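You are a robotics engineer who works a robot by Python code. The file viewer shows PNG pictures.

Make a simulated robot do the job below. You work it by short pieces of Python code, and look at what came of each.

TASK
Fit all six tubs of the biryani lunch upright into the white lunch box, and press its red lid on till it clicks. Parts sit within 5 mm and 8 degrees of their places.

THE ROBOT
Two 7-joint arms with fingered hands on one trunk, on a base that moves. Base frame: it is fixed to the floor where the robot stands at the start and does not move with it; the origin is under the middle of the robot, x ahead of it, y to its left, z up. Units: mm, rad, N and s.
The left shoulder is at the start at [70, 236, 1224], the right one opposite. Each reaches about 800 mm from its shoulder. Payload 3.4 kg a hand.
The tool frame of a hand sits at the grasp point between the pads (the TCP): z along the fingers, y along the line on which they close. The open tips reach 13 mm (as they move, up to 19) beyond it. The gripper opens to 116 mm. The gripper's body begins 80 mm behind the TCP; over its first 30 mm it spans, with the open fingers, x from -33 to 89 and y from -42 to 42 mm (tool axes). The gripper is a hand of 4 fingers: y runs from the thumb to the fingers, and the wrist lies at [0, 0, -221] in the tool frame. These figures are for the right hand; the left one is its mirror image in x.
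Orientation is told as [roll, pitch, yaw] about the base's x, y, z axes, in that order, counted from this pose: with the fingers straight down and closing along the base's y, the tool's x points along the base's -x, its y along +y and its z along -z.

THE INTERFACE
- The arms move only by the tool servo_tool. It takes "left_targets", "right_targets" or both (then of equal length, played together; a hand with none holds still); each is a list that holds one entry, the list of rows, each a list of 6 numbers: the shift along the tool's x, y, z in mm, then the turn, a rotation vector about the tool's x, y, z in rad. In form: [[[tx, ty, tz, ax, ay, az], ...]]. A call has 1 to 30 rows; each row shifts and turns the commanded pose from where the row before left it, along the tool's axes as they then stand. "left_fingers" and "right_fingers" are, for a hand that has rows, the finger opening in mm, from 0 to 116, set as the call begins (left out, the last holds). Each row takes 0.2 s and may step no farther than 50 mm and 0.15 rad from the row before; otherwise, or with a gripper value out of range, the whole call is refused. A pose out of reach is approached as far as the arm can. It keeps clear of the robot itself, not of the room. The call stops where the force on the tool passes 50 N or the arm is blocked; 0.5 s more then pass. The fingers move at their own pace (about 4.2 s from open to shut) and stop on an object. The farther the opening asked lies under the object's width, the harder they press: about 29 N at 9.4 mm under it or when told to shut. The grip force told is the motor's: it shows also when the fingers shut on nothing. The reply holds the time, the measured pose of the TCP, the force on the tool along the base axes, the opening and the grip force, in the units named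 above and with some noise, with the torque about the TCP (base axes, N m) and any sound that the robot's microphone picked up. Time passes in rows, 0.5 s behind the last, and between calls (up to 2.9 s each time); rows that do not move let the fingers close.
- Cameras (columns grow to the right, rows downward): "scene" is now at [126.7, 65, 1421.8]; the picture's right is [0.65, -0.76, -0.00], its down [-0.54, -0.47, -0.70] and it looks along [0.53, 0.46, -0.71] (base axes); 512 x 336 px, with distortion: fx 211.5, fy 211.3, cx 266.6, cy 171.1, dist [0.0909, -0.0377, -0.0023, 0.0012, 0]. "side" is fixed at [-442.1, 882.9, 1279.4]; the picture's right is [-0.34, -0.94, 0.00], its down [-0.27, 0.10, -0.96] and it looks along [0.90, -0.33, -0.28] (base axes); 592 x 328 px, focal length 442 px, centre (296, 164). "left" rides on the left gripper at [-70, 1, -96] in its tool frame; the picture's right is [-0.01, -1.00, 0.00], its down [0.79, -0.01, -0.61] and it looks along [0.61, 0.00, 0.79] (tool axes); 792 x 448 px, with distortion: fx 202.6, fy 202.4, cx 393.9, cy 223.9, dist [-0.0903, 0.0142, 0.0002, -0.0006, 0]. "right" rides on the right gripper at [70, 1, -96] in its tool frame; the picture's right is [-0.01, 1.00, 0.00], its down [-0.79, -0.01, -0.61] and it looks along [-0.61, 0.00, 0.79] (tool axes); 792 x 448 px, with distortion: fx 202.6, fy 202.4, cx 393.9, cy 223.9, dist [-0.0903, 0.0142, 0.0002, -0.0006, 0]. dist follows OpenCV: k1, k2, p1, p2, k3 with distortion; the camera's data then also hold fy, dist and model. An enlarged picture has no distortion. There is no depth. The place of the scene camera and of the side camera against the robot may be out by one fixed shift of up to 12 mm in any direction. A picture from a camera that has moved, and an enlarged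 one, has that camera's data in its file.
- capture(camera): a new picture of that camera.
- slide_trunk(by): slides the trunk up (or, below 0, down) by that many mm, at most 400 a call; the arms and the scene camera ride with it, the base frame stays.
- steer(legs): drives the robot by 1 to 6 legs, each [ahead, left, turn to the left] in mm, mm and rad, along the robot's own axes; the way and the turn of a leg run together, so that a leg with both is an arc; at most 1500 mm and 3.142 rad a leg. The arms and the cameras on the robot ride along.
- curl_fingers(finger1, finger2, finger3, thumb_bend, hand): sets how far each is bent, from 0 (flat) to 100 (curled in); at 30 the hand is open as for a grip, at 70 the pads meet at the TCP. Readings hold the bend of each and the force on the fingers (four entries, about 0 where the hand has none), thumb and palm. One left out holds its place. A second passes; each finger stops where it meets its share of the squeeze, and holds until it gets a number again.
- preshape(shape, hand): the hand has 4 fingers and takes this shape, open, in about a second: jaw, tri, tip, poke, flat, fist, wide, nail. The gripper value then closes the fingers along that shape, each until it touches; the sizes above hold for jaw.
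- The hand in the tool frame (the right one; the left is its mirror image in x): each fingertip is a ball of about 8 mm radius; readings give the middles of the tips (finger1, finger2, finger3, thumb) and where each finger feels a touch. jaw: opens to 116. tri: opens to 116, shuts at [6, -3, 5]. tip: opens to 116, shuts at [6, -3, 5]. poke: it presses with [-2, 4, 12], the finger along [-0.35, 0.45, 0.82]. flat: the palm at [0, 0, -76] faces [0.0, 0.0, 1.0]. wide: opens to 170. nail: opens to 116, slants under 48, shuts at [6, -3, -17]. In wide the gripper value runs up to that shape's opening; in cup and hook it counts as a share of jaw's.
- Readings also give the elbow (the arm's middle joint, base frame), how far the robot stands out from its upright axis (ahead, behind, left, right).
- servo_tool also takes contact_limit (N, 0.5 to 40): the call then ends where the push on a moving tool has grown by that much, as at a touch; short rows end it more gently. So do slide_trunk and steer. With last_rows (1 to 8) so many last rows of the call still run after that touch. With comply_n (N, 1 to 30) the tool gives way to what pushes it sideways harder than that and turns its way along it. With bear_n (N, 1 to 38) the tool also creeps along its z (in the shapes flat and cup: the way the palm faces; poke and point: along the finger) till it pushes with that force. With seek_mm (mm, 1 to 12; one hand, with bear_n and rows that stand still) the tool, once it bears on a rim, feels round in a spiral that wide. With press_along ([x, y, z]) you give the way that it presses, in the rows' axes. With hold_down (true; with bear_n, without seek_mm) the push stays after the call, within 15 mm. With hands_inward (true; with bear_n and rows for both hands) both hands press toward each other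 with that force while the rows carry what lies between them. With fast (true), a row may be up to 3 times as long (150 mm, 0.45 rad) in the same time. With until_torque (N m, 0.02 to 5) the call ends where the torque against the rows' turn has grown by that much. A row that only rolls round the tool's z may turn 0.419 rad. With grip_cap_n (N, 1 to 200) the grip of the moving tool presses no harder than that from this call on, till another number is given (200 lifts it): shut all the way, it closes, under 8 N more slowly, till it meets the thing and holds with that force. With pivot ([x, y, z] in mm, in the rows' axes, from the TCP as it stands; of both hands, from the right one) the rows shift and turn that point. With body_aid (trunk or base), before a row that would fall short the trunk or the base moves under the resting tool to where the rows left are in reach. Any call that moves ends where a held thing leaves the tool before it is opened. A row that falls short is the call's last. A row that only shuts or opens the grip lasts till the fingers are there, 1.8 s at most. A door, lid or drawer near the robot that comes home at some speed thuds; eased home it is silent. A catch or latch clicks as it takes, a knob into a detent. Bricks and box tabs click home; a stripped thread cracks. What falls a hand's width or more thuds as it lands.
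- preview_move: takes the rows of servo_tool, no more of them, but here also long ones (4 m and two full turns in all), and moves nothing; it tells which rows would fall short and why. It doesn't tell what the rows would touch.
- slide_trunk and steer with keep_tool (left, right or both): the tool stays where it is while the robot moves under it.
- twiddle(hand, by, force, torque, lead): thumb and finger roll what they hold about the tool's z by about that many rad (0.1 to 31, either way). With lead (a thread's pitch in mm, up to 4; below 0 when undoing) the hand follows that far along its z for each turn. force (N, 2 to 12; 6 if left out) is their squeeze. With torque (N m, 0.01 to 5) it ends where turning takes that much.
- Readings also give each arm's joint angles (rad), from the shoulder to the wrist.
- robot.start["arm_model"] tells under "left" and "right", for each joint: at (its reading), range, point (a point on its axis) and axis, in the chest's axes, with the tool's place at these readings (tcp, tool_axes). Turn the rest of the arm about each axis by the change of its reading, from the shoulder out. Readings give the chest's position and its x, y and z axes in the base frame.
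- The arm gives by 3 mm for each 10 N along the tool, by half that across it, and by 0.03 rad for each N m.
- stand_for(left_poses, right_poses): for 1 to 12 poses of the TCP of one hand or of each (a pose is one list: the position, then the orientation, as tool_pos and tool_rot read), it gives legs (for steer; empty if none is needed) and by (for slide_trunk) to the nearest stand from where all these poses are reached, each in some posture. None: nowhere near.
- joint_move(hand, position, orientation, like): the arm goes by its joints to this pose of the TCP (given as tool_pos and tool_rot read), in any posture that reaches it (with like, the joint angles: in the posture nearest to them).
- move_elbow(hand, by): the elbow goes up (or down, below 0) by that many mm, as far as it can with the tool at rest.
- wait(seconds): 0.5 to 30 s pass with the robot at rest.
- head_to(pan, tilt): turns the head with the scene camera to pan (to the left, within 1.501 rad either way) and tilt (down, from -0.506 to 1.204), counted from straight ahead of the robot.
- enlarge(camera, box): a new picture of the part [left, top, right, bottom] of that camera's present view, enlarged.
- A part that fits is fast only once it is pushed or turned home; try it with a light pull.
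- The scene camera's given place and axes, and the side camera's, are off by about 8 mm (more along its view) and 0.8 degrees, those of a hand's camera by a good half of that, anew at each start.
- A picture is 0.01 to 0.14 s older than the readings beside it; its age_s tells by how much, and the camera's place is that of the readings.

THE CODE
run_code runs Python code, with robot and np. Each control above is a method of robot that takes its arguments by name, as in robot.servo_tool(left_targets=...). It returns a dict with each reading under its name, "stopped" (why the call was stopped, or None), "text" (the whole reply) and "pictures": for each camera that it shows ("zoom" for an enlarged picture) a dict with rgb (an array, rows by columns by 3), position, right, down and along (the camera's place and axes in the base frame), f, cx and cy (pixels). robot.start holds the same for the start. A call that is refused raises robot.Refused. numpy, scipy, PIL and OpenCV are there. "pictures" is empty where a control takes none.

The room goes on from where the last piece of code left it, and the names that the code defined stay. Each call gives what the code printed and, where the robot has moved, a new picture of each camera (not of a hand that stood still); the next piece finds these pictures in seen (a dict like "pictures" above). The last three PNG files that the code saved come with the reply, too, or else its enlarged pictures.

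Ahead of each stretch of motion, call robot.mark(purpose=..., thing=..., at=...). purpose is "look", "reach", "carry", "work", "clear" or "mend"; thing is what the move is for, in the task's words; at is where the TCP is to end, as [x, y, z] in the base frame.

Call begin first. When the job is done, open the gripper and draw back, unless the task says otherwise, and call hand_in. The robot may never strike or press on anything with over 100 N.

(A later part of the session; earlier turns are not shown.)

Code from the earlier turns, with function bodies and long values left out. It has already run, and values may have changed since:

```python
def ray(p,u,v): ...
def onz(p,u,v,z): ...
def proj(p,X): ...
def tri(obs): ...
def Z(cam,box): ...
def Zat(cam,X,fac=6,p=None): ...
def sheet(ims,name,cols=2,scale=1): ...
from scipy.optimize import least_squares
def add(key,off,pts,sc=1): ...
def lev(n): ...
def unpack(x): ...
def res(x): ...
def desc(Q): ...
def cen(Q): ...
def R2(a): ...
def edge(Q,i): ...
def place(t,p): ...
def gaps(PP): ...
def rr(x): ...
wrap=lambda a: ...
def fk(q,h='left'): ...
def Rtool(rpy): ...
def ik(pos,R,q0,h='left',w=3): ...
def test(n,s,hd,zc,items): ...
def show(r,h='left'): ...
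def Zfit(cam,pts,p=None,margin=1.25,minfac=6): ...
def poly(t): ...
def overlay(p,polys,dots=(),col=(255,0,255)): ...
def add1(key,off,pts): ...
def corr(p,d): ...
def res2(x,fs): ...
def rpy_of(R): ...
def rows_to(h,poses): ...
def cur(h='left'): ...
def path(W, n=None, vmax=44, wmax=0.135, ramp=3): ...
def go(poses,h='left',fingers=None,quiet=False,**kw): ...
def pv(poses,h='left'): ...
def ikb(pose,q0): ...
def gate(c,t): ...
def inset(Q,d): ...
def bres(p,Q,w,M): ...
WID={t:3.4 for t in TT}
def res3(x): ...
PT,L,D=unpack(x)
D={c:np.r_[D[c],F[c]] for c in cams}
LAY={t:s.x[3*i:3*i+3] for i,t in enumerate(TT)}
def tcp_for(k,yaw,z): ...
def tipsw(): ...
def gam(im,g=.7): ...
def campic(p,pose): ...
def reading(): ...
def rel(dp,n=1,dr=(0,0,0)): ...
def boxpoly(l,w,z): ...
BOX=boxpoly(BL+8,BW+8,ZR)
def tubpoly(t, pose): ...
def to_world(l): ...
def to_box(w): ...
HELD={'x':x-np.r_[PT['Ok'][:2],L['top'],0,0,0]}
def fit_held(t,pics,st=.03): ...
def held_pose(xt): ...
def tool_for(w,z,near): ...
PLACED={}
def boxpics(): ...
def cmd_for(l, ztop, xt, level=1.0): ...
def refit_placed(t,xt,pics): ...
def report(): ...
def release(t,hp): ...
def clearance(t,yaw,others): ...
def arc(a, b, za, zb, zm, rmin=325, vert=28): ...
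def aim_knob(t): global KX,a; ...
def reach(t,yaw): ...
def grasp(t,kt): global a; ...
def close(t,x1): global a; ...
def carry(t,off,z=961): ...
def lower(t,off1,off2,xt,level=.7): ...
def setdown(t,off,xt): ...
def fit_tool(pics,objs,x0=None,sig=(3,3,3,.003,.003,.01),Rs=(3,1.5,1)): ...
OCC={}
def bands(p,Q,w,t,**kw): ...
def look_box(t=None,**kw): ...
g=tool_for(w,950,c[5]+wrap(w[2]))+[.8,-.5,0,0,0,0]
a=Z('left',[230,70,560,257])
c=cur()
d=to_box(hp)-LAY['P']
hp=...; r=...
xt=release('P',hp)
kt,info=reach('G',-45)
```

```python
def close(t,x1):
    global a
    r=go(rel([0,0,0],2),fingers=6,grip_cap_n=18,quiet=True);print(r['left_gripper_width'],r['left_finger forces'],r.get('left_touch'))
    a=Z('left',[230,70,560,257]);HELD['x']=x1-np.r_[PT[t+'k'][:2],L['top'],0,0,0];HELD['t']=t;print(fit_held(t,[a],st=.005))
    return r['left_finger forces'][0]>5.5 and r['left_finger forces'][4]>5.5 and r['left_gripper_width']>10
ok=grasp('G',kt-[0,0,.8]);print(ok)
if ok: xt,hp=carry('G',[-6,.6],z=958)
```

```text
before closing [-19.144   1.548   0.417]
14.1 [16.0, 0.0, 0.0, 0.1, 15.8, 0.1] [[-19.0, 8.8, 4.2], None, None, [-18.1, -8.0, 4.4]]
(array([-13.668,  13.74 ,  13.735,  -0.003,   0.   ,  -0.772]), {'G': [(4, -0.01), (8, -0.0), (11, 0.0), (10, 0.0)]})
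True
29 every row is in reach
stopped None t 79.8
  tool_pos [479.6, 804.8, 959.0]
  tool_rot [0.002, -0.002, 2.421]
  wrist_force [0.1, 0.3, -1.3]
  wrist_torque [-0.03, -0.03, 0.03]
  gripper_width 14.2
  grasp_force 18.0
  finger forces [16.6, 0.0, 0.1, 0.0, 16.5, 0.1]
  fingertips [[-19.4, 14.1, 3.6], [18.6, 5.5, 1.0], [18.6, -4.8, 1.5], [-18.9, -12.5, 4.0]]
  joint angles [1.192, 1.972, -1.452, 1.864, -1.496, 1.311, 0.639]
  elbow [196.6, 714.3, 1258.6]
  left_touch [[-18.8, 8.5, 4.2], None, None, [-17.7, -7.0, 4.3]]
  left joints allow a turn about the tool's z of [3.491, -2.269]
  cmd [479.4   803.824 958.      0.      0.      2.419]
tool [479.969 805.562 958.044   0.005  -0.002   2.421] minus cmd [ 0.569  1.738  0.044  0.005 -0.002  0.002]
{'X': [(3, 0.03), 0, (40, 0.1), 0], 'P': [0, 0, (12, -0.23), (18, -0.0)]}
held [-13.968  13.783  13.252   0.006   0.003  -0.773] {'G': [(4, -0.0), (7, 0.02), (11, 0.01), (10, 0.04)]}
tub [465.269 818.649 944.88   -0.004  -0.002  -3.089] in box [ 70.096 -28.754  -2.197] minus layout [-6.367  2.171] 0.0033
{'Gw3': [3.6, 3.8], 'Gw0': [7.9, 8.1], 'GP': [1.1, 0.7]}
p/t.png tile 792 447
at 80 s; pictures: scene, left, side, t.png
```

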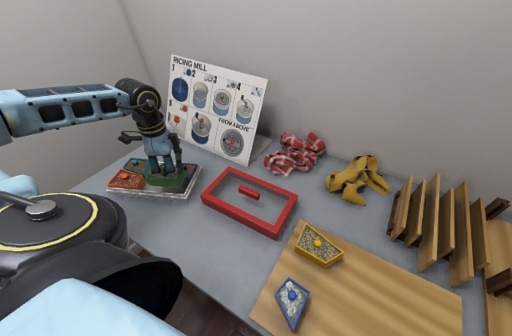

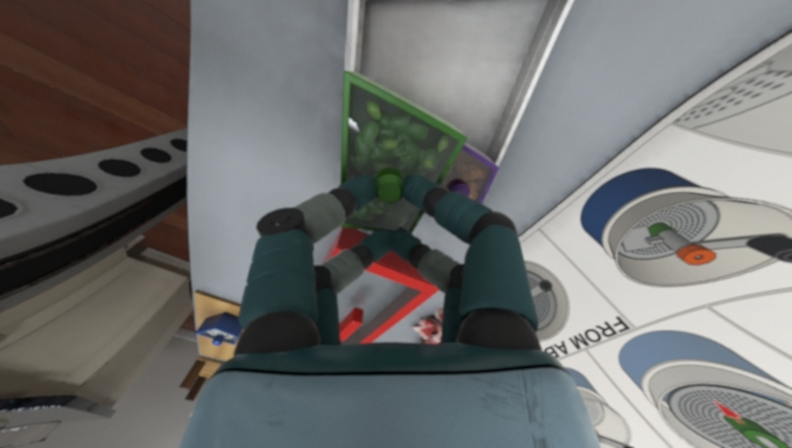

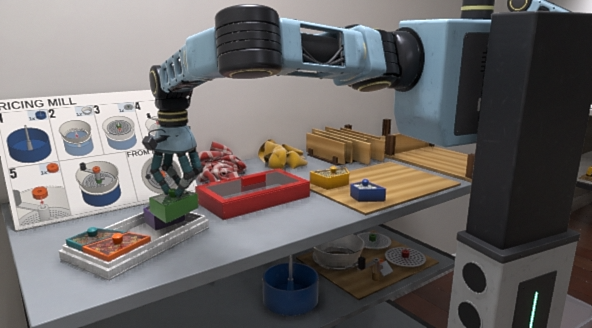

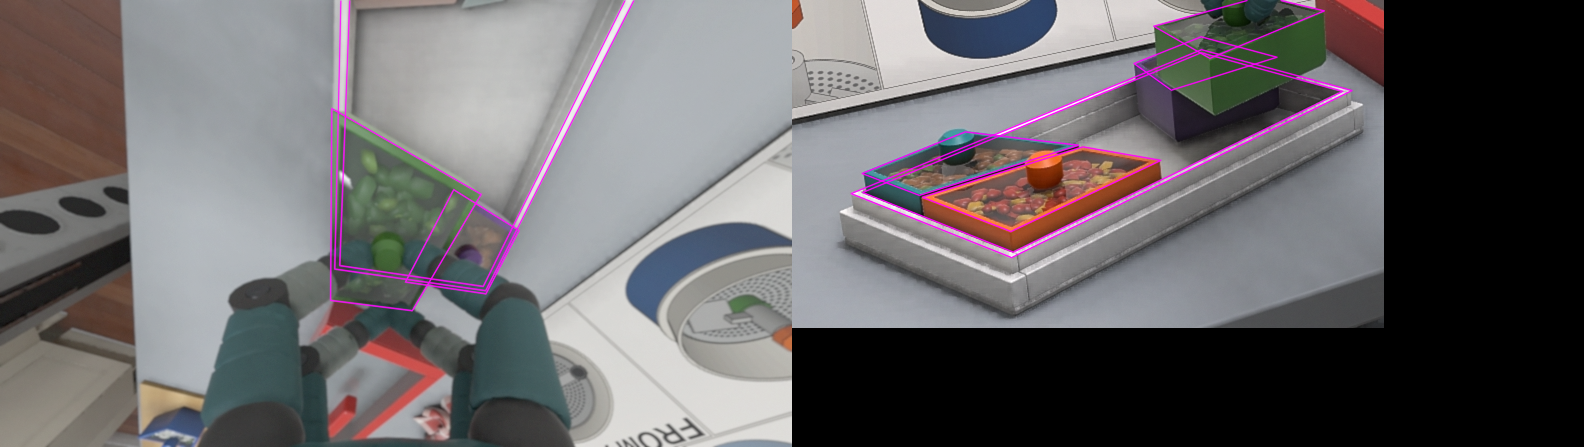

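```python
r,xt,hp=lower('G',[-6.3,.7],[-1.5,0],xt)
d=to_box(hp)-LAY['G']
if not r['stopped'] and abs(d[0]+1.5)<2.5 and abs(d[1])<1.7: r,xt,hp=setdown('G',[.9,-.5],xt)
```

```text
[0.0, -0.3, -1.3]
tool [480.299 799.204 919.636   0.006   0.007   2.411] minus cmd [-0.389  0.527  1.928  0.005  0.003 -0.004]
{'X': [0, 0, (30, 0.08), 0], 'P': [0, (11, -0.02), (8, -0.42), (24, 0.0)]}
held [-14.167  13.739  13.158   0.017  -0.005  -0.773] {'G': [(4, -0.01), (8, 0.04), (11, -0.01), (10, 0.07)]}
tub [465.775 812.337 906.252  -0.      0.017  -3.099] in box [ 75.329 -32.32   -2.206] minus layout [-1.134 -1.395] -0.006
{'Gw3': [0.5, -0.1], 'Gw0': [2.9, 2.7], 'GP': [3.2, 3.4]}
p/t.png tile 792 447
stopped stopped in row 3 (left hand): the force on the tool changed by as much as was asked; the commanded pose now lies on the row's line, as far along as the tool got t 83.5
  tool_pos [483.9, 798.2, 915.6]
  tool_rot [0.006, -0.002, 2.418]
  wrist_force [0.4, 0.6, -0.4]
  wrist_torque [-0.02, 0.03, -0.05]
  gripper_width 14.2
  grasp_force 18.2
  finger forces [16.8, 0.0, 0.0, 0.1, 17.7, 0.0]
  fingertips [[-19.4, 14.1, 3.6], [18.6, 5.5, 1.0], [18.6, -4.8, 1.5], [-18.4, -13.7, 4.7]]
  joint angles [1.14, 1.916, -1.536, 1.847, -1.529, 1.178, 0.672]
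  elbow [213.7, 719.9, 1250.9]
  left_touch [[-19.2, 9.0, 4.7], None, None, [-17.6, -8.7, 3.7]]
  left joints allow a turn about the tool's z of [3.665, -2.269]
  stopped in row 3 (left hand) the force on the tool changed by as much as was asked; the commanded pose now lies on the row's line, as far along as the tool got
  cmd [482.958 797.758 911.33    0.006  -0.002   2.421]
[0.4, 0.6, -0.4]
tool [483.271 798.76  914.766   0.013  -0.001   2.418] minus cmd [ 0.313  1.002  2.836  0.007  0.001 -0.003]
{'X': [(4, -0.02), 0, (29, 0.1), 0], 'P': [(19, 0.05), (11, -0.05), (8, -0.25), (24, -0.0)]}
held [-14.364  13.784  12.869   0.023  -0.003  -0.773] {'G': [(4, -0.04), (8, 0.04), (11, 0.0), (9, 0.04)]}
tub [468.34  811.889 901.857  -0.005   0.008  -3.092] in box [ 77.287 -30.603  -2.199] minus layout [0.824 0.322] 0.0006
{'Gw3': [1.9, 1.9], 'Gw0': [0.8, 0.9], 'GP': [1.4, 1.1]}
p/t.png tile 792 447
at 84 s; pictures: scene, left, side, t.png
```

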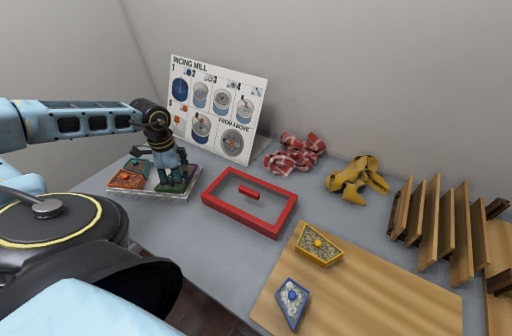

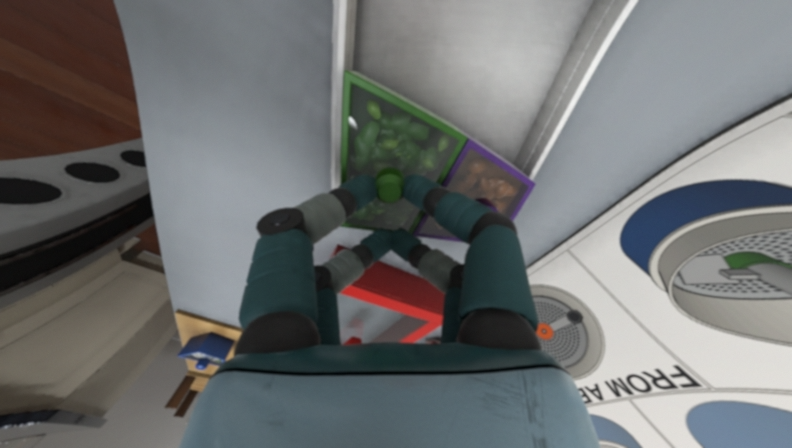

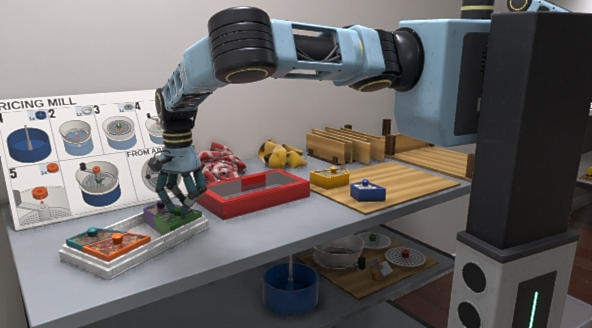

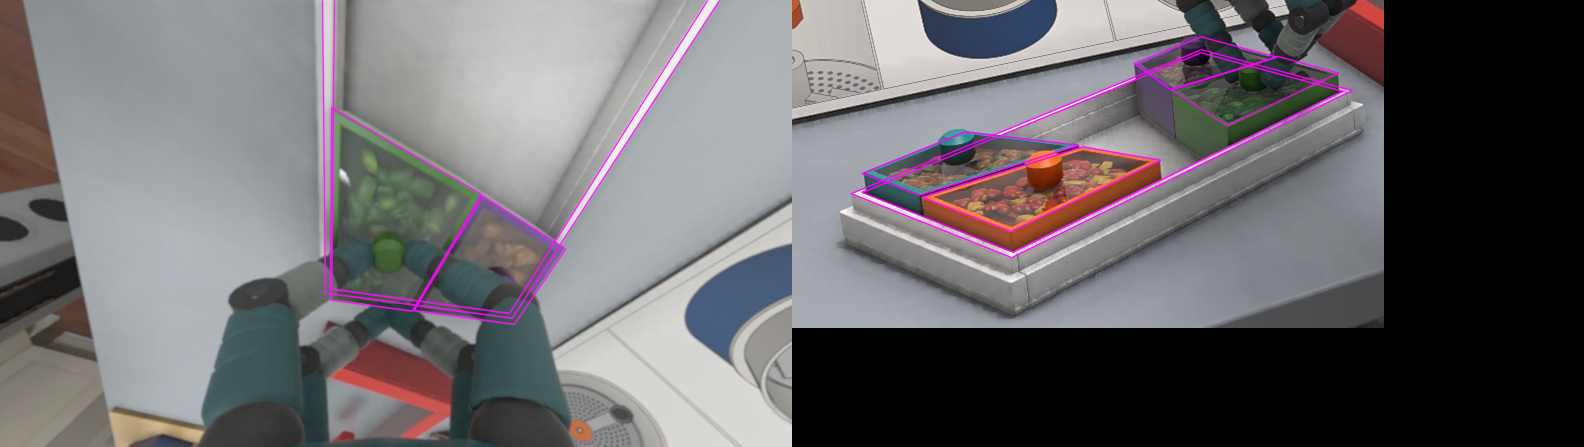

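```python
xt=release('G',hp);OCC.clear()
kt,info=reach('Y',3)
```

```text
32.3 [0.0, 0.1, 0.1, 0.0, 0.1, 0.1] [[-18.7, 24.1, 5.6], [19.0, 22.9, 4.1], [19.4, -23.5, 4.0], [-19.3, -24.1, 4.1]]
tool [483.611 798.279 914.865   0.013  -0.001   2.419] minus cmd [ 0.653  0.521  2.935  0.007  0.001 -0.002]
{'X': [(4, -0.02), 0, (29, 0.14), 0], 'P': [(18, 0.04), (8, -0.07), (6, -0.26), (24, -0.01)]}
O top 900.7 off layout [-1.368 -1.332] -0.04
T top 900.7 off layout [-0.964  0.387] 0.13
P top 901.2 off layout [ 1.087 -0.011] -0.26
G top 901.7 off layout [0.874 0.526] 0.16
{'Ow0': [0.3, 0.3], 'Ow1': [0.2, 0.3], 'Gw3': [1.9, 2.1], 'Gw0': [0.7, 0.9], 'Pw1': [0.8, 0.4], 'Pw2': [1.7, 1.4], 'Tw1': [1.1, 1.2], 'Tw2': [0.6, 0.7], 'OT': [3.1, 3.5], 'GP': [1.2, 0.8]}
22 every row is in reach
stopped None t 90.5
  tool_pos [607.8, 372.7, 934.3]
  tool_rot [0.0, -0.002, 0.053]
  wrist_force [0.0, 0.4, -0.6]
  wrist_torque [-0.01, -0.01, 0.02]
  gripper_width 32.3
  grasp_force 0.0
  finger forces [0.0, 0.0, 0.0, 0.0, 0.1, 0.0]
  fingertips [[-18.7, 24.1, 5.6], [19.1, 23.3, 4.6], [19.6, -23.6, 4.3], [-19.3, -24.1, 4.1]]
  joint angles [1.211, 0.785, -1.44, 2.154, -1.852, 1.602, -0.272]
  elbow [481.1, 654.2, 1152.9]
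  left joints allow a turn about the tool's z of [2.618, -3.491]
  cmd [607.43  373.886 931.      0.      0.      0.052]
tool [606.23  374.612 933.047   0.001  -0.001   0.052] minus cmd [-1.199  0.725  2.047  0.001 -0.001 -0.   ] {'Y': [(8, 0.02), (12, 0.0), (6, 0.01), (20, 0.02)]} knob in tool [-20.141  -0.795  15.107]
p/t.png tile 792 447
at 91 s; pictures: scene, left, side, t.png
```

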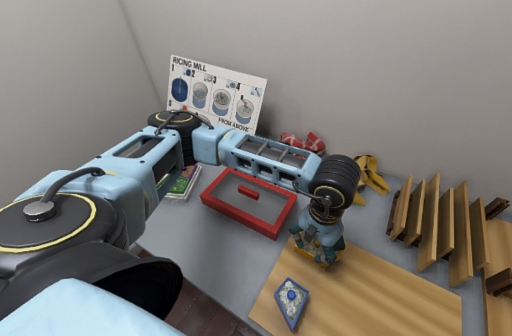

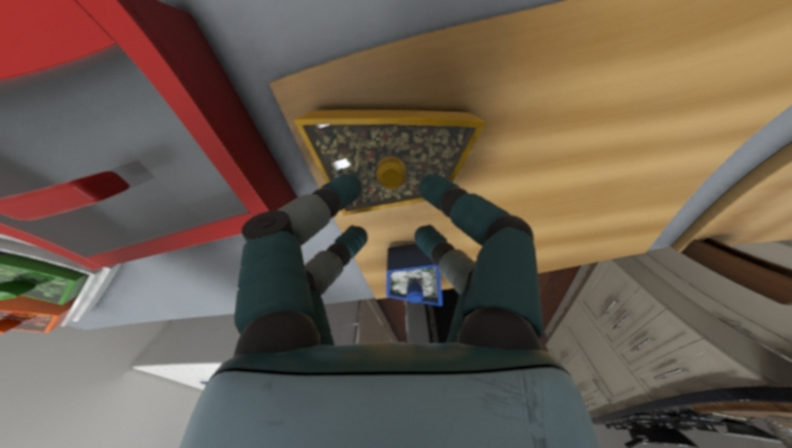

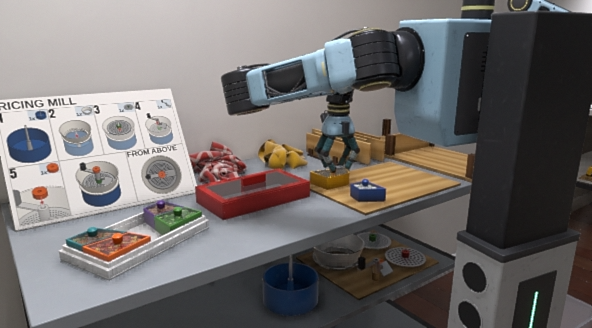

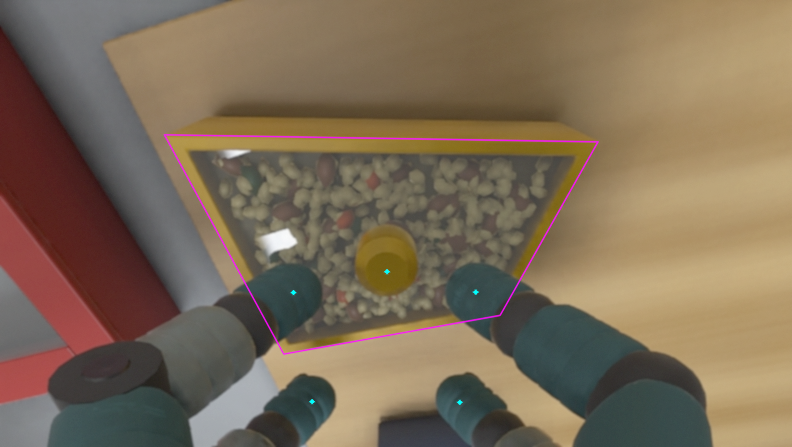

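```python
LIDPIC=campic(Z('left',[0,120,230,250]),KX)
ok=grasp('Y',kt-[0,0,.8]);print(ok)
if ok: xt,hp=carry('Y',[0,-1],z=957)
```

```text
before closing [-18.755  -1.113   2.03 ]
False
at 92 s; pictures: scene, left, side, 270_zoom.png, 272_zoom.png
```

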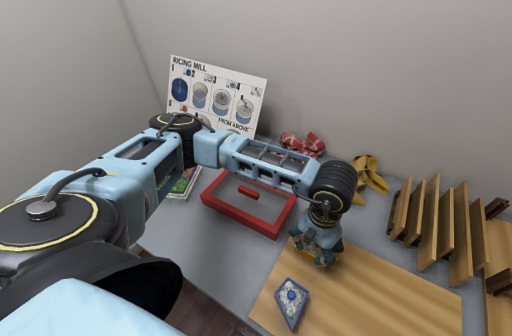

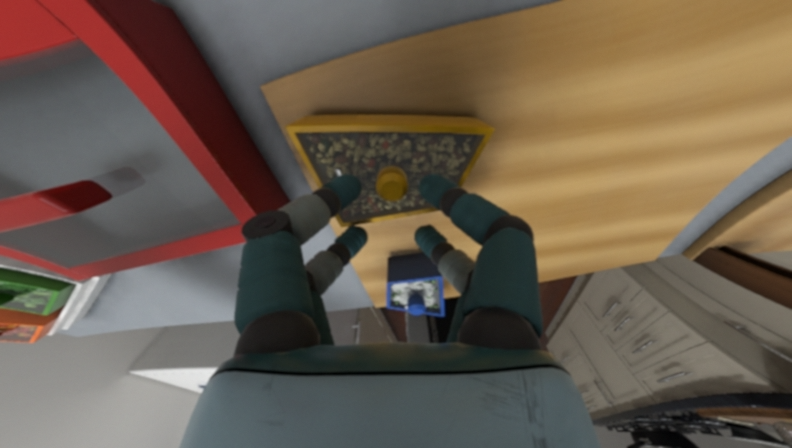

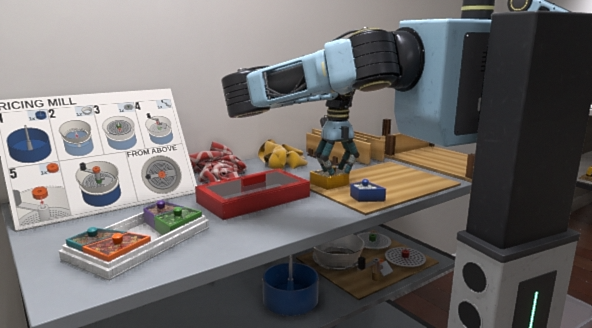

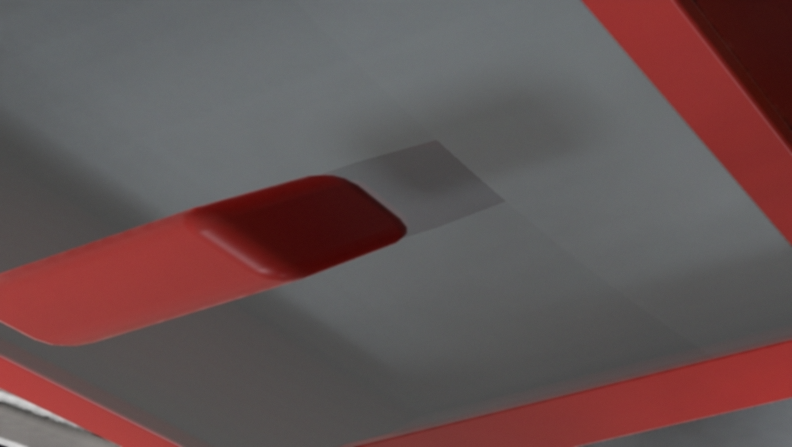

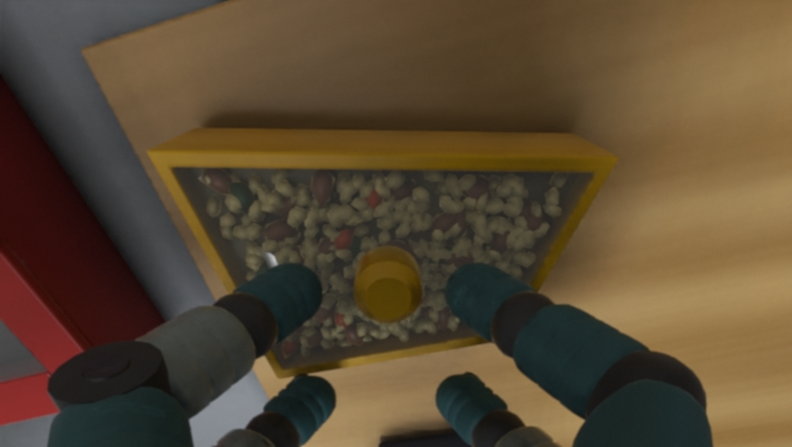

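```python
def close(t,x1,dz=0):
    global a
    c=cur()-[0,0,dz,0,0,0]
    r=go([c,c,c],fingers=6,grip_cap_n=18,quiet=True);print(r['left_gripper_width'],r['left_finger forces'],r.get('left_touch'))
    a=Z('left',[230,70,560,257]);HELD['x']=x1-np.r_[PT[t+'k'][:2],L['top']+dz,0,0,0];HELD['t']=t;print(fit_held(t,[a],st=.005))
    return r['left_finger forces'][0]>5.5 and r['left_finger forces'][4]>5.5 and r['left_gripper_width']>10
x1,_=fit_tool([a],{'Y':poly('Y')})
ok=close('Y',x1,1.7)
if ok: xt,hp=carry('Y',[0,-1],z=957)
```

```text
13.4 [16.1, 0.1, 0.0, 0.1, 15.9, 0.0] [[-18.1, 9.0, 4.4], None, None, [-18.2, -9.3, 4.3]]
(array([-18.209,  -0.746,  13.49 ,   0.001,   0.004,   0.069]), {'Y': [(7, 0.04), (12, -0.05), (6, 0.02), (19, -0.0)]})
18 every row is in reach
stopped None t 98.0
  tool_pos [455.5, 895.8, 959.8]
  tool_rot [0.003, 0.003, 0.71]
  wrist_force [0.3, 0.2, -1.0]
  wrist_torque [-0.02, 0.0, -0.01]
  gripper_width 13.5
  grasp_force 18.3
  finger forces [16.4, 0.0, 0.1, 0.0, 16.1, 0.0]
  fingertips [[-18.8, 13.7, 3.8], [18.5, 5.0, 1.0], [19.1, -5.0, 0.2], [-19.0, -13.8, 3.5]]
  joint angles [1.183, 1.911, -1.461, 1.497, -1.422, 1.326, -1.386]
  elbow [211.9, 718.0, 1248.9]
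  left_touch [[-18.9, 9.1, 4.4], None, None, [-18.5, -9.3, 4.6]]
  left joints allow a turn about the tool's z of [1.571, -4.363]
  cmd [455.674 893.638 957.      0.      0.      0.711]
tool [453.322 895.105 959.576  -0.003  -0.005   0.712] minus cmd [-2.352  1.467  2.576 -0.003 -0.005  0.001]
{'X': [0, 0, (9, 0.7), 0], 'O': [(15, 0.14), (14, 0.4), (4, -0.42), (27, -0.7)], 'T': [0, (14, 0.02), (19, -0.92), (30, -0.17)], 'P': [(16, 0.08), (32, 0.05), (15, -0.09), 0], 'G': [(2, 0.04), (18, 0.06), (10, 0.18), (16, -0.62)]}
held [-18.486  -0.993  13.212   0.012   0.001   0.083] {'Y': [(8, 0.03), (12, -0.02), (6, 0.01), (19, 0.01)]}
tub [467.861 906.694 946.477  -0.014  -0.007   0.63 ] in box [ 3.15  28.489  1.522] minus layout [-1.546 -1.234] -0.0121
{'Yw3': [3.5, 2.0], 'PY': [3.7, 3.3], 'YT': [0.2, 1.2]}
p/t.png tile 792 447
at 98 s; pictures: scene, left, side, t.png
```

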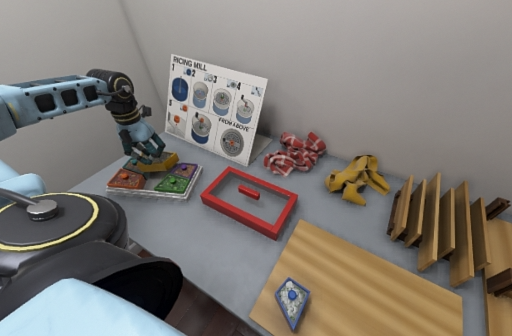

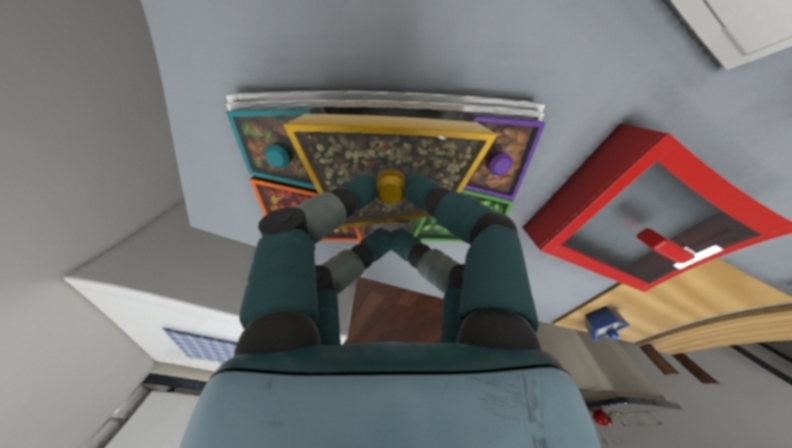

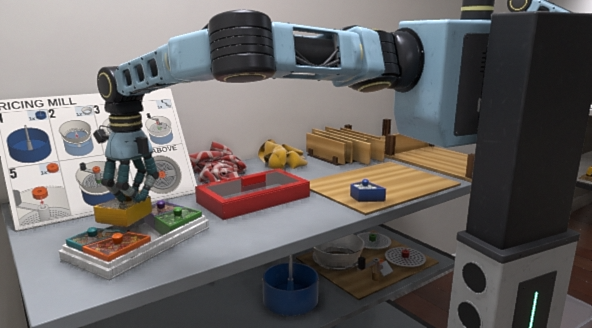

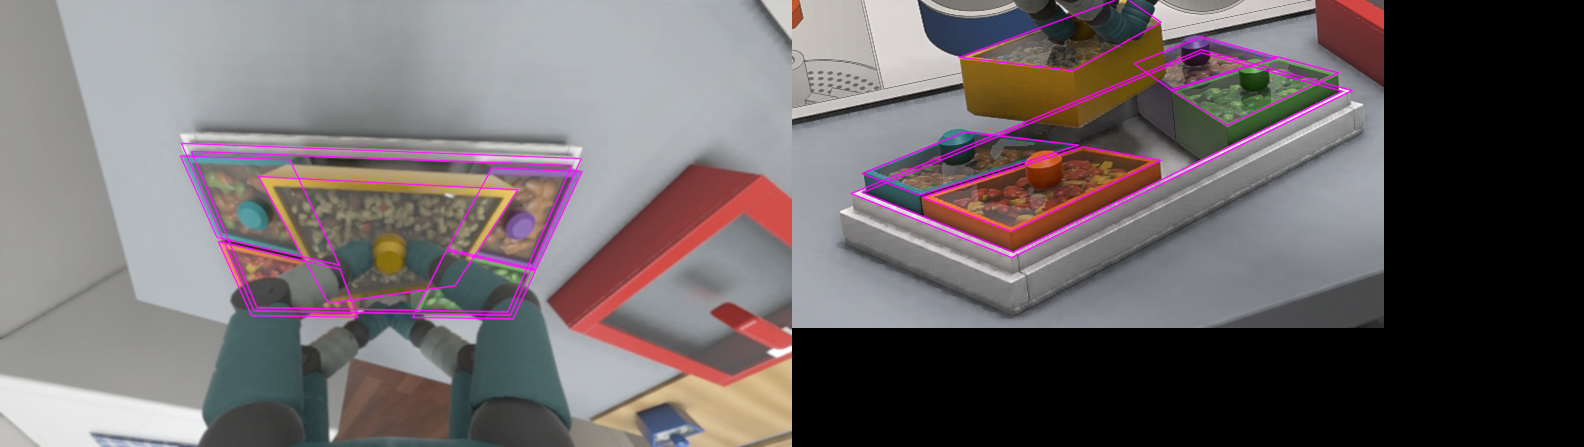

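```python
def joint(t,xt,newpics=True,draw=True):
    global JP
    if newpics:
        JP=dict(left=[Z('left',[230,70,560,257]),Z('left',[150,40,410,187]),Z('left',[380,40,640,187]),Z('left',[170,150,410,286]),Z('left',[380,150,620,286]),Z('left',[200,0,600,226])],
            side=[Z('side',[50,222,148,277]),Z('side',[120,192,218,247]),Z('side',[85,185,183,240])],scene=[Z('scene',[100,148,170,194]),Z('scene',[140,152,210,198])])
    ks=list(PLACED);rd=reading();h0=HELD['x'].copy()
    x=np.r_[xt,np.zeros(6),np.zeros(6),901.,h0,np.concatenate([PLACED[k][[0,1,5]] for k in ks])];xi=x.copy()
    def st(x):
        C={id(p):campic(p,x[:6]) for p in JP['left']}
        for c,o in (('side',6),('scene',12)): C.update({id(p):corr(p,D[c]+np.r_[x[o:o+6],0]) for p in JP[c]})
        W={k:np.array([x[25+3*i],x[26+3*i],x[18],0,0,x[27+3*i]]) for i,k in enumerate(ks)}
        if t: HELD['x']=x[19:25].copy();W[t]=held_pose(x[:6])
        Q={k:tubpoly(k,w) for k,w in W.items()};Q['X']=BOX
        return C,W,Q
    for R in (3,1.5,1):
        C,W,Q=st(x);OCC.clear();OCC.update({k:Q[k] for k in W})
        MM=[(c,p,k,bands(C[id(p)],Q[k],WID[k],k,R=R,seg=6,mins=1.5)) for c in JP for p in JP[c] for k in Q];MM=[m for m in MM if len(m[3])>2];cc=max(1,R)
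        def f(x):
            C,W,Q=st(x)
            e=np.concatenate([bres(C[id(p)],Q[k],WID[k],M)/M[:,3]/np.hypot(.15,.5/M[:,3]) for c,p,k,M in MM])
            return np.r_[np.sign(e)*cc*np.sqrt(np.log1p((e/cc)**2)),(x[:6]-rd)/[3,3,3,.002,.002,.003],x[6:12]/([.5]*3+[.0003]*3),x[12:18]/([2]*3+[.002]*3),(x[19:25]-h0)/[2,2,2,.03,.03,.05],(x[25:]-xi[25:])/np.tile([2,2,.03],len(ks))]
        x=least_squares(f,x,x_scale='jac',max_nfev=15).x
    C,W,Q=st(x)
    for k in ks: PLACED[k]=W[k]
    for c in JP:
        o={}
        for k in Q:
            E=[np.c_[M[:,0],bres(C[id(p)],Q[k],WID[k],M)/M[:,3]] for c2,p,k2,M in MM if c2==c and k2==k]
            if E: E=np.vstack(E);o[k]=[(int((E[:,0]==i).sum()),round(float(np.median(E[E[:,0]==i,1])),1)) if (E[:,0]==i).any() else 0 for i in range(4)]
        print(c,o)
    report();xt=x[:6].copy();print('tool',xt,'minus cmd',xt-cur(),'side',x[6:12],'scene',x[12:18])
    if t:
        hp=W[t];PP={k:to_box(v) for k,v in W.items()};print('tub',hp,'minus layout',(PP[t]-LAY[t])[:2],round(wrap((PP[t]-LAY[t])[2]),4),{k:np.round(v,1).tolist() for k,v in gaps(PP).items() if t in k})
    if draw: sheet([gam(overlay(C[id(p)],list(Q.values()))) for p in (JP['left'][1],JP['left'][2],JP['scene'][0],JP['side'][1])],'p/t.png',cols=2)
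    return xt,W.get(t)
xt,hp=joint('Y',xt)
```

```text
left {'O': [(18, -0.0), (10, 0.0), (4, -0.1), (24, 0.0)], 'T': [0, (16, 0.1), (19, -0.0), (29, 0.0)], 'P': [(21, -0.1), (32, -0.1), (18, -0.1), 0], 'G': [(3, -0.0), (21, -0.0), (6, -0.1), (14, -0.0)], 'Y': [(21, 0.0), (27, -0.0), (19, 0.1), (54, 0.0)], 'X': [0, 0, (23, 0.0), 0]}
side {'O': [(9, 0.0), (18, 0.0), (17, 0.0), (12, 0.0)], 'T': [(13, -0.1), (8, 0.0), (6, -0.0), (5, 0.0)], 'P': [(2, -0.1), (18, 0.1), (4, 0.1), 0], 'G': [(5, -0.1), (13, -0.1), (18, -0.1), (13, 0.0)], 'Y': [(2, 0.0), (6, -0.2), 0, (5, -0.1)], 'X': [(12, -0.1), 0, 0, 0]}
scene {'O': [(9, -0.1), (13, 0.0), (6, 0.0), (12, 0.0)], 'T': [0, 0, (6, 0.1), (12, -0.0)], 'P': [(10, -0.1), (9, 0.0), (7, -0.1), (7, 0.0)], 'G': [(6, 0.0), (10, 0.0), (18, 0.1), (21, -0.0)], 'Y': [(8, -0.1), (8, 0.2), (10, 0.0), (5, -0.1)], 'X': [(15, 0.3), 0, (1, 0.1), 0]}
O top 901.0 off layout [-2.097 -1.897] -0.23
T top 901.0 off layout [-0.227  0.46 ] -0.44
P top 901.0 off layout [ 0.325 -0.745] 0.06
G top 901.0 off layout [ 0.354 -0.093] -0.05
{'Ow0': [-0.3, -0.5], 'Ow1': [-0.2, -0.5], 'Gw3': [1.5, 1.4], 'Gw0': [1.3, 1.3], 'Pw1': [1.3, 1.3], 'Pw2': [2.2, 2.2], 'Tw1': [1.3, 0.8], 'Tw2': [1.7, 1.2], 'OT': [4.2, 4.1], 'GP': [0.7, 1.0]}
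tool [453.321 895.13  959.185   0.003   0.002   0.708] minus cmd [-2.353  1.492  2.185  0.003  0.002 -0.004] side [-0.22  -0.206  0.353 -0.    -0.     0.   ] scene [-1.902 -0.169  0.845 -0.001 -0.     0.001]
tub [467.792 906.565 945.862  -0.007   0.003   0.624] minus layout [-1.489 -1.369] -0.018 {'Yw3': [3.9, 1.8], 'PY': [3.4, 2.3], 'YT': [-0.1, 0.6]}
p/t.png tile 792 447
at 98 s; pictures: t.png
```

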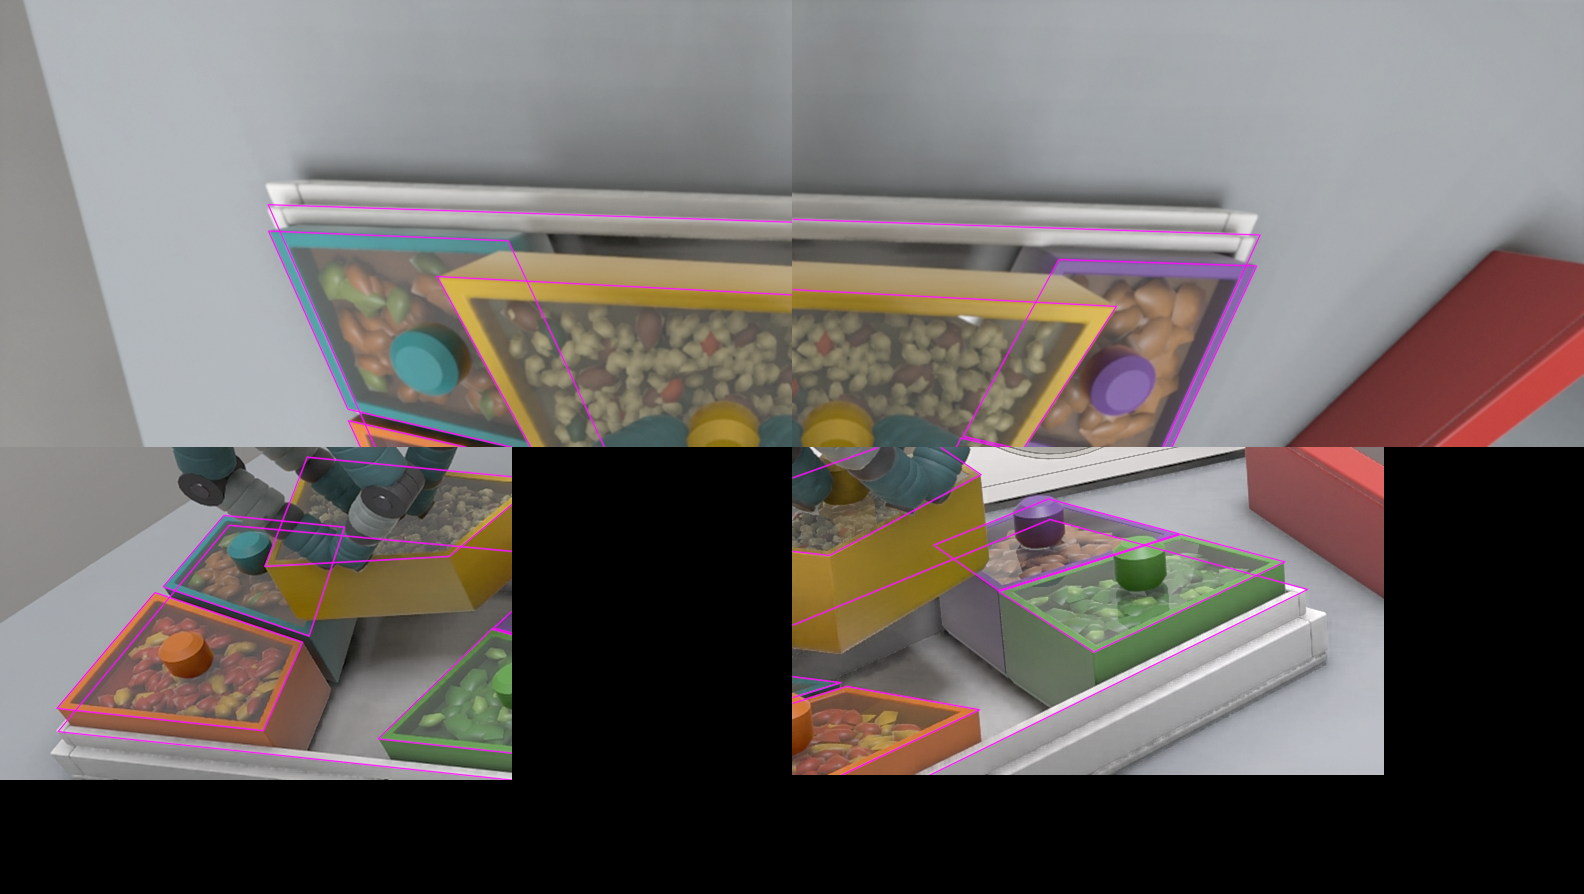

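```python
from scipy.optimize import minimize
def best(t,wall=.4):
    PP={k:to_box(v) for k,v in PLACED.items()}
    def f(d):
        PP[t]=LAY[t]+d*[1,1,.02];g=np.concatenate([np.array(v)-(wall if 'w' in k else 0) for k,v in gaps(PP).items() if t in k])
        return np.log(np.exp(-g*3).sum())
    d=minimize(f,np.zeros(3),method='Nelder-Mead',options=dict(initial_simplex=np.vstack([np.zeros(3),np.eye(3)]))).x;f(d)
    print('best',d*[1,1,.02],{k:np.round(v,1).tolist() for k,v in gaps(PP).items() if t in k});return PP[t]
lb=best('Y')
c1=cmd_for(lb,940,xt,.7)
r=go(path([cur(),c1],n=3,ramp=0),contact_limit=3,quiet=True)
xt,hp=joint('Y',xt+c1-c1+(c1-np.r_[455.674,893.638,957,0,0,.711]),draw=False);lb=best('Y')
```

```text
best [ 0.209 -0.803 -0.001] {'Yw3': [2.4, 2.2], 'PY': [1.8, 1.7], 'YT': [2.1, 1.6]}
left {'O': [(18, 0.0), (11, 0.1), (6, -0.1), (24, 0.0)], 'T': [0, (13, 0.0), (17, -0.0), (31, 0.0)], 'P': [(21, -0.1), (32, -0.0), (16, -0.1), 0], 'G': [0, (15, -0.0), (6, -0.1), (14, -0.0)], 'Y': [(21, 0.0), (27, -0.0), (19, 0.1), (53, -0.0)], 'X': [0, 0, (17, 0.0), 0]}
side {'O': [(9, 0.1), (16, 0.0), (17, 0.0), (12, 0.0)], 'T': [(12, -0.1), (7, -0.0), (6, -0.0), (3, 0.1)], 'P': [(2, -0.1), (18, 0.1), (3, 0.1), 0], 'G': [(6, -0.1), (13, -0.1), (15, -0.0), (11, 0.0)], 'Y': [(4, -0.0), (8, -0.2), (1, 0.4), (6, -0.1)], 'X': [(12, -0.1), 0, 0, 0]}
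scene {'O': [(9, -0.0), (13, 0.0), (6, 0.0), (12, 0.1)], 'T': [0, 0, (6, 0.1), (12, -0.1)], 'P': [(10, -0.1), (9, -0.0), (7, -0.0), (7, -0.0)], 'G': [(6, 0.0), (10, 0.0), (18, 0.1), (21, -0.0)], 'Y': [(8, -0.1), (7, 0.2), (7, -0.0), (9, -0.1)], 'X': [(15, 0.3), 0, 0, 0]}
O top 901.0 off layout [-2.053 -1.916] -0.22
T top 901.0 off layout [-0.209  0.42 ] -0.47
P top 901.0 off layout [ 0.465 -0.799] 0.03
G top 901.0 off layout [ 0.44  -0.115] -0.06
{'Ow0': [-0.3, -0.5], 'Ow1': [-0.2, -0.5], 'Gw3': [1.5, 1.3], 'Gw0': [1.2, 1.2], 'Pw1': [1.2, 1.2], 'Pw2': [2.3, 2.3], 'Tw1': [1.3, 0.8], 'Tw2': [1.7, 1.3], 'OT': [4.2, 4.0], 'GP': [0.7, 1.0]}
tool [455.706 893.592 952.978   0.003  -0.004   0.723] minus cmd [-1.688  1.266  1.908 -0.001 -0.001 -0.005] side [-0.175 -0.209  0.276 -0.    -0.     0.   ] scene [-1.637 -0.218  0.709 -0.001 -0.001  0.001]
tub [470.066 905.276 939.763  -0.004  -0.002   0.639] minus layout [ 0.942 -0.406] -0.0033 {'Yw3': [2.1, 1.7], 'PY': [1.4, 1.2], 'YT': [2.9, 2.5]}
best [ 0.285 -0.861 -0.001] {'Yw3': [2.5, 2.3], 'PY': [1.9, 1.7], 'YT': [2.2, 1.6]}
at 99 s; pictures: scene, left, side, 306_zoom.png, 307_zoom.png, 308_zoom.png
```

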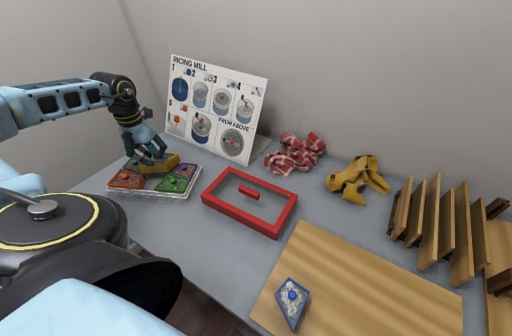

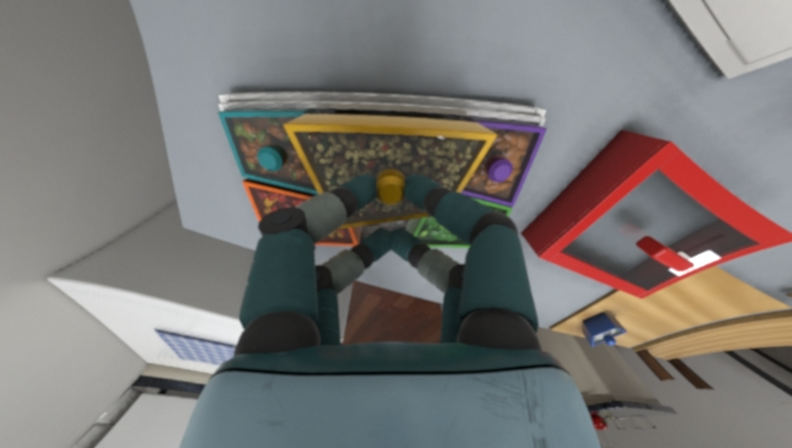

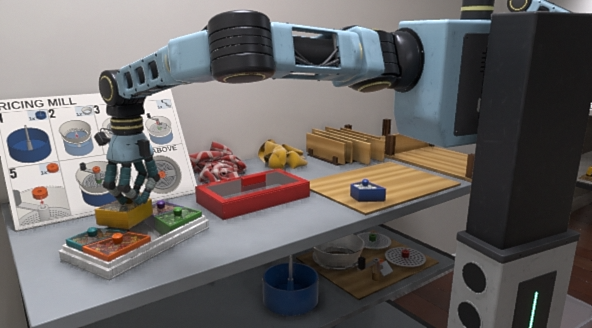

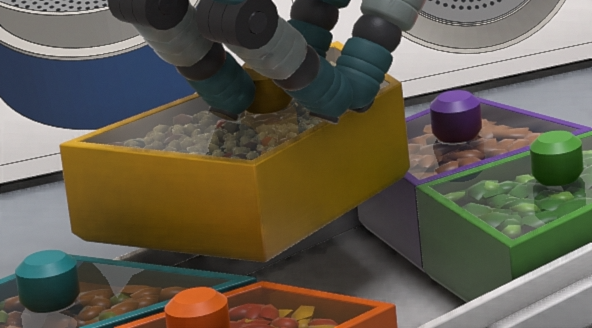

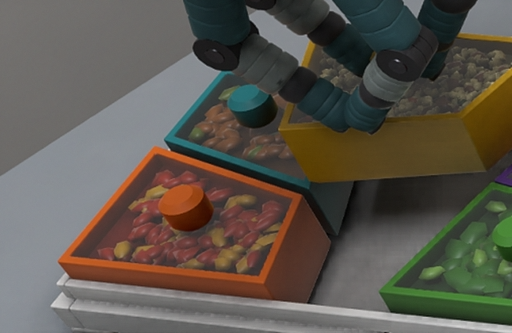

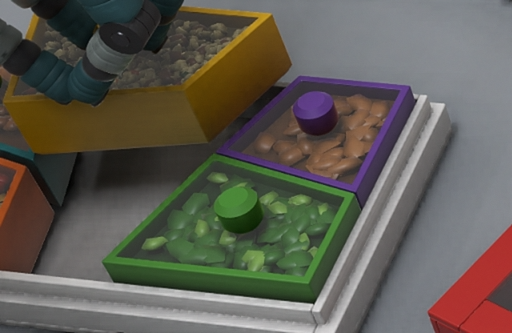

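```python
c0=cur();l1=LAY['Y']+[.5,-.8,-.002]
c1=cmd_for(l1,937,xt,.3);c2=cmd_for(l1,920,xt,.3);c3=cmd_for(LAY['Y']+[.4,0,0],904.5,xt,.3)
r=go(path([c0,c1,c2,c3],vmax=4.5,ramp=1),contact_limit=4,quiet=True);print(r['left_wrist_force'])
x0=xt+(cur()-c0);x0[2]=reading()[2]-.7
xt,hp=joint('Y',x0)
```

```text
[0.5, -0.7, -1.5]
left {'O': [(15, -0.1), 0, (4, -0.2), (15, 0.0)], 'T': [0, (15, -0.0), (12, -0.0), (17, 0.0)], 'P': [(4, -0.0), (26, -0.1), (18, -0.0), 0], 'G': [(2, 0.0), (2, -0.0), (8, -0.0), 0], 'Y': [(21, 0.1), (27, 0.0), (19, 0.1), (52, 0.0)], 'X': [(11, 0.0), 0, 0, 0]}
side {'O': [(9, 0.1), (19, 0.0), (16, -0.0), (15, 0.1)], 'T': [(8, -0.1), (8, 0.1), (6, 0.1), (3, 0.0)], 'P': [(2, -0.2), (18, 0.2), (1, 0.1), 0], 'G': [(6, -0.0), (13, 0.0), (18, -0.0), (11, 0.0)], 'Y': [(16, -0.0), (12, 0.2), (2, 0.1), (8, -0.2)], 'X': [(31, -0.0), 0, 0, (8, 0.0)]}
scene {'O': [(9, -0.1), (13, 0.1), (6, 0.0), (12, 0.0)], 'T': [0, (4, -0.0), (6, 0.0), (13, -0.0)], 'P': [(10, -0.1), (9, 0.0), (7, -0.1), 0], 'G': [(6, 0.1), (10, -0.0), (18, 0.1), (21, -0.0)], 'Y': [(9, 0.1), (7, 0.1), (7, 0.1), (6, -0.0)], 'X': [(34, 0.0), 0, 0, 0]}
O top 900.5 off layout [-1.166 -1.173] -0.2
T top 900.5 off layout [0.687 1.163] -0.44
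P top 900.5 off layout [ 1.265 -0.096] 0.08
G top 900.5 off layout [1.271 0.594] -0.04
{'Ow0': [0.6, 0.4], 'Ow1': [0.5, 0.3], 'Gw3': [2.2, 2.1], 'Gw0': [0.4, 0.4], 'Pw1': [0.4, 0.4], 'Pw2': [1.6, 1.6], 'Tw1': [0.6, 0.1], 'Tw2': [2.6, 2.2], 'OT': [4.2, 4.0], 'GP': [0.7, 1.0]}
tool [456.909 893.999 917.147   0.003  -0.004   0.724] minus cmd [-0.551  1.072  1.311 -0.003 -0.002 -0.008] side [-0.228 -0.242  1.126 -0.    -0.     0.   ] scene [-1.126  0.064  1.313 -0.001 -0.     0.001]
tub [471.177 905.708 903.819  -0.007  -0.004   0.64 ] minus layout [1.302 0.73 ] -0.0013 {'Yw3': [0.9, 0.7], 'PY': [1.9, 1.8], 'YT': [2.5, 2.0]}
p/t.png tile 792 447
at 101 s; pictures: scene, left, side, t.png
```

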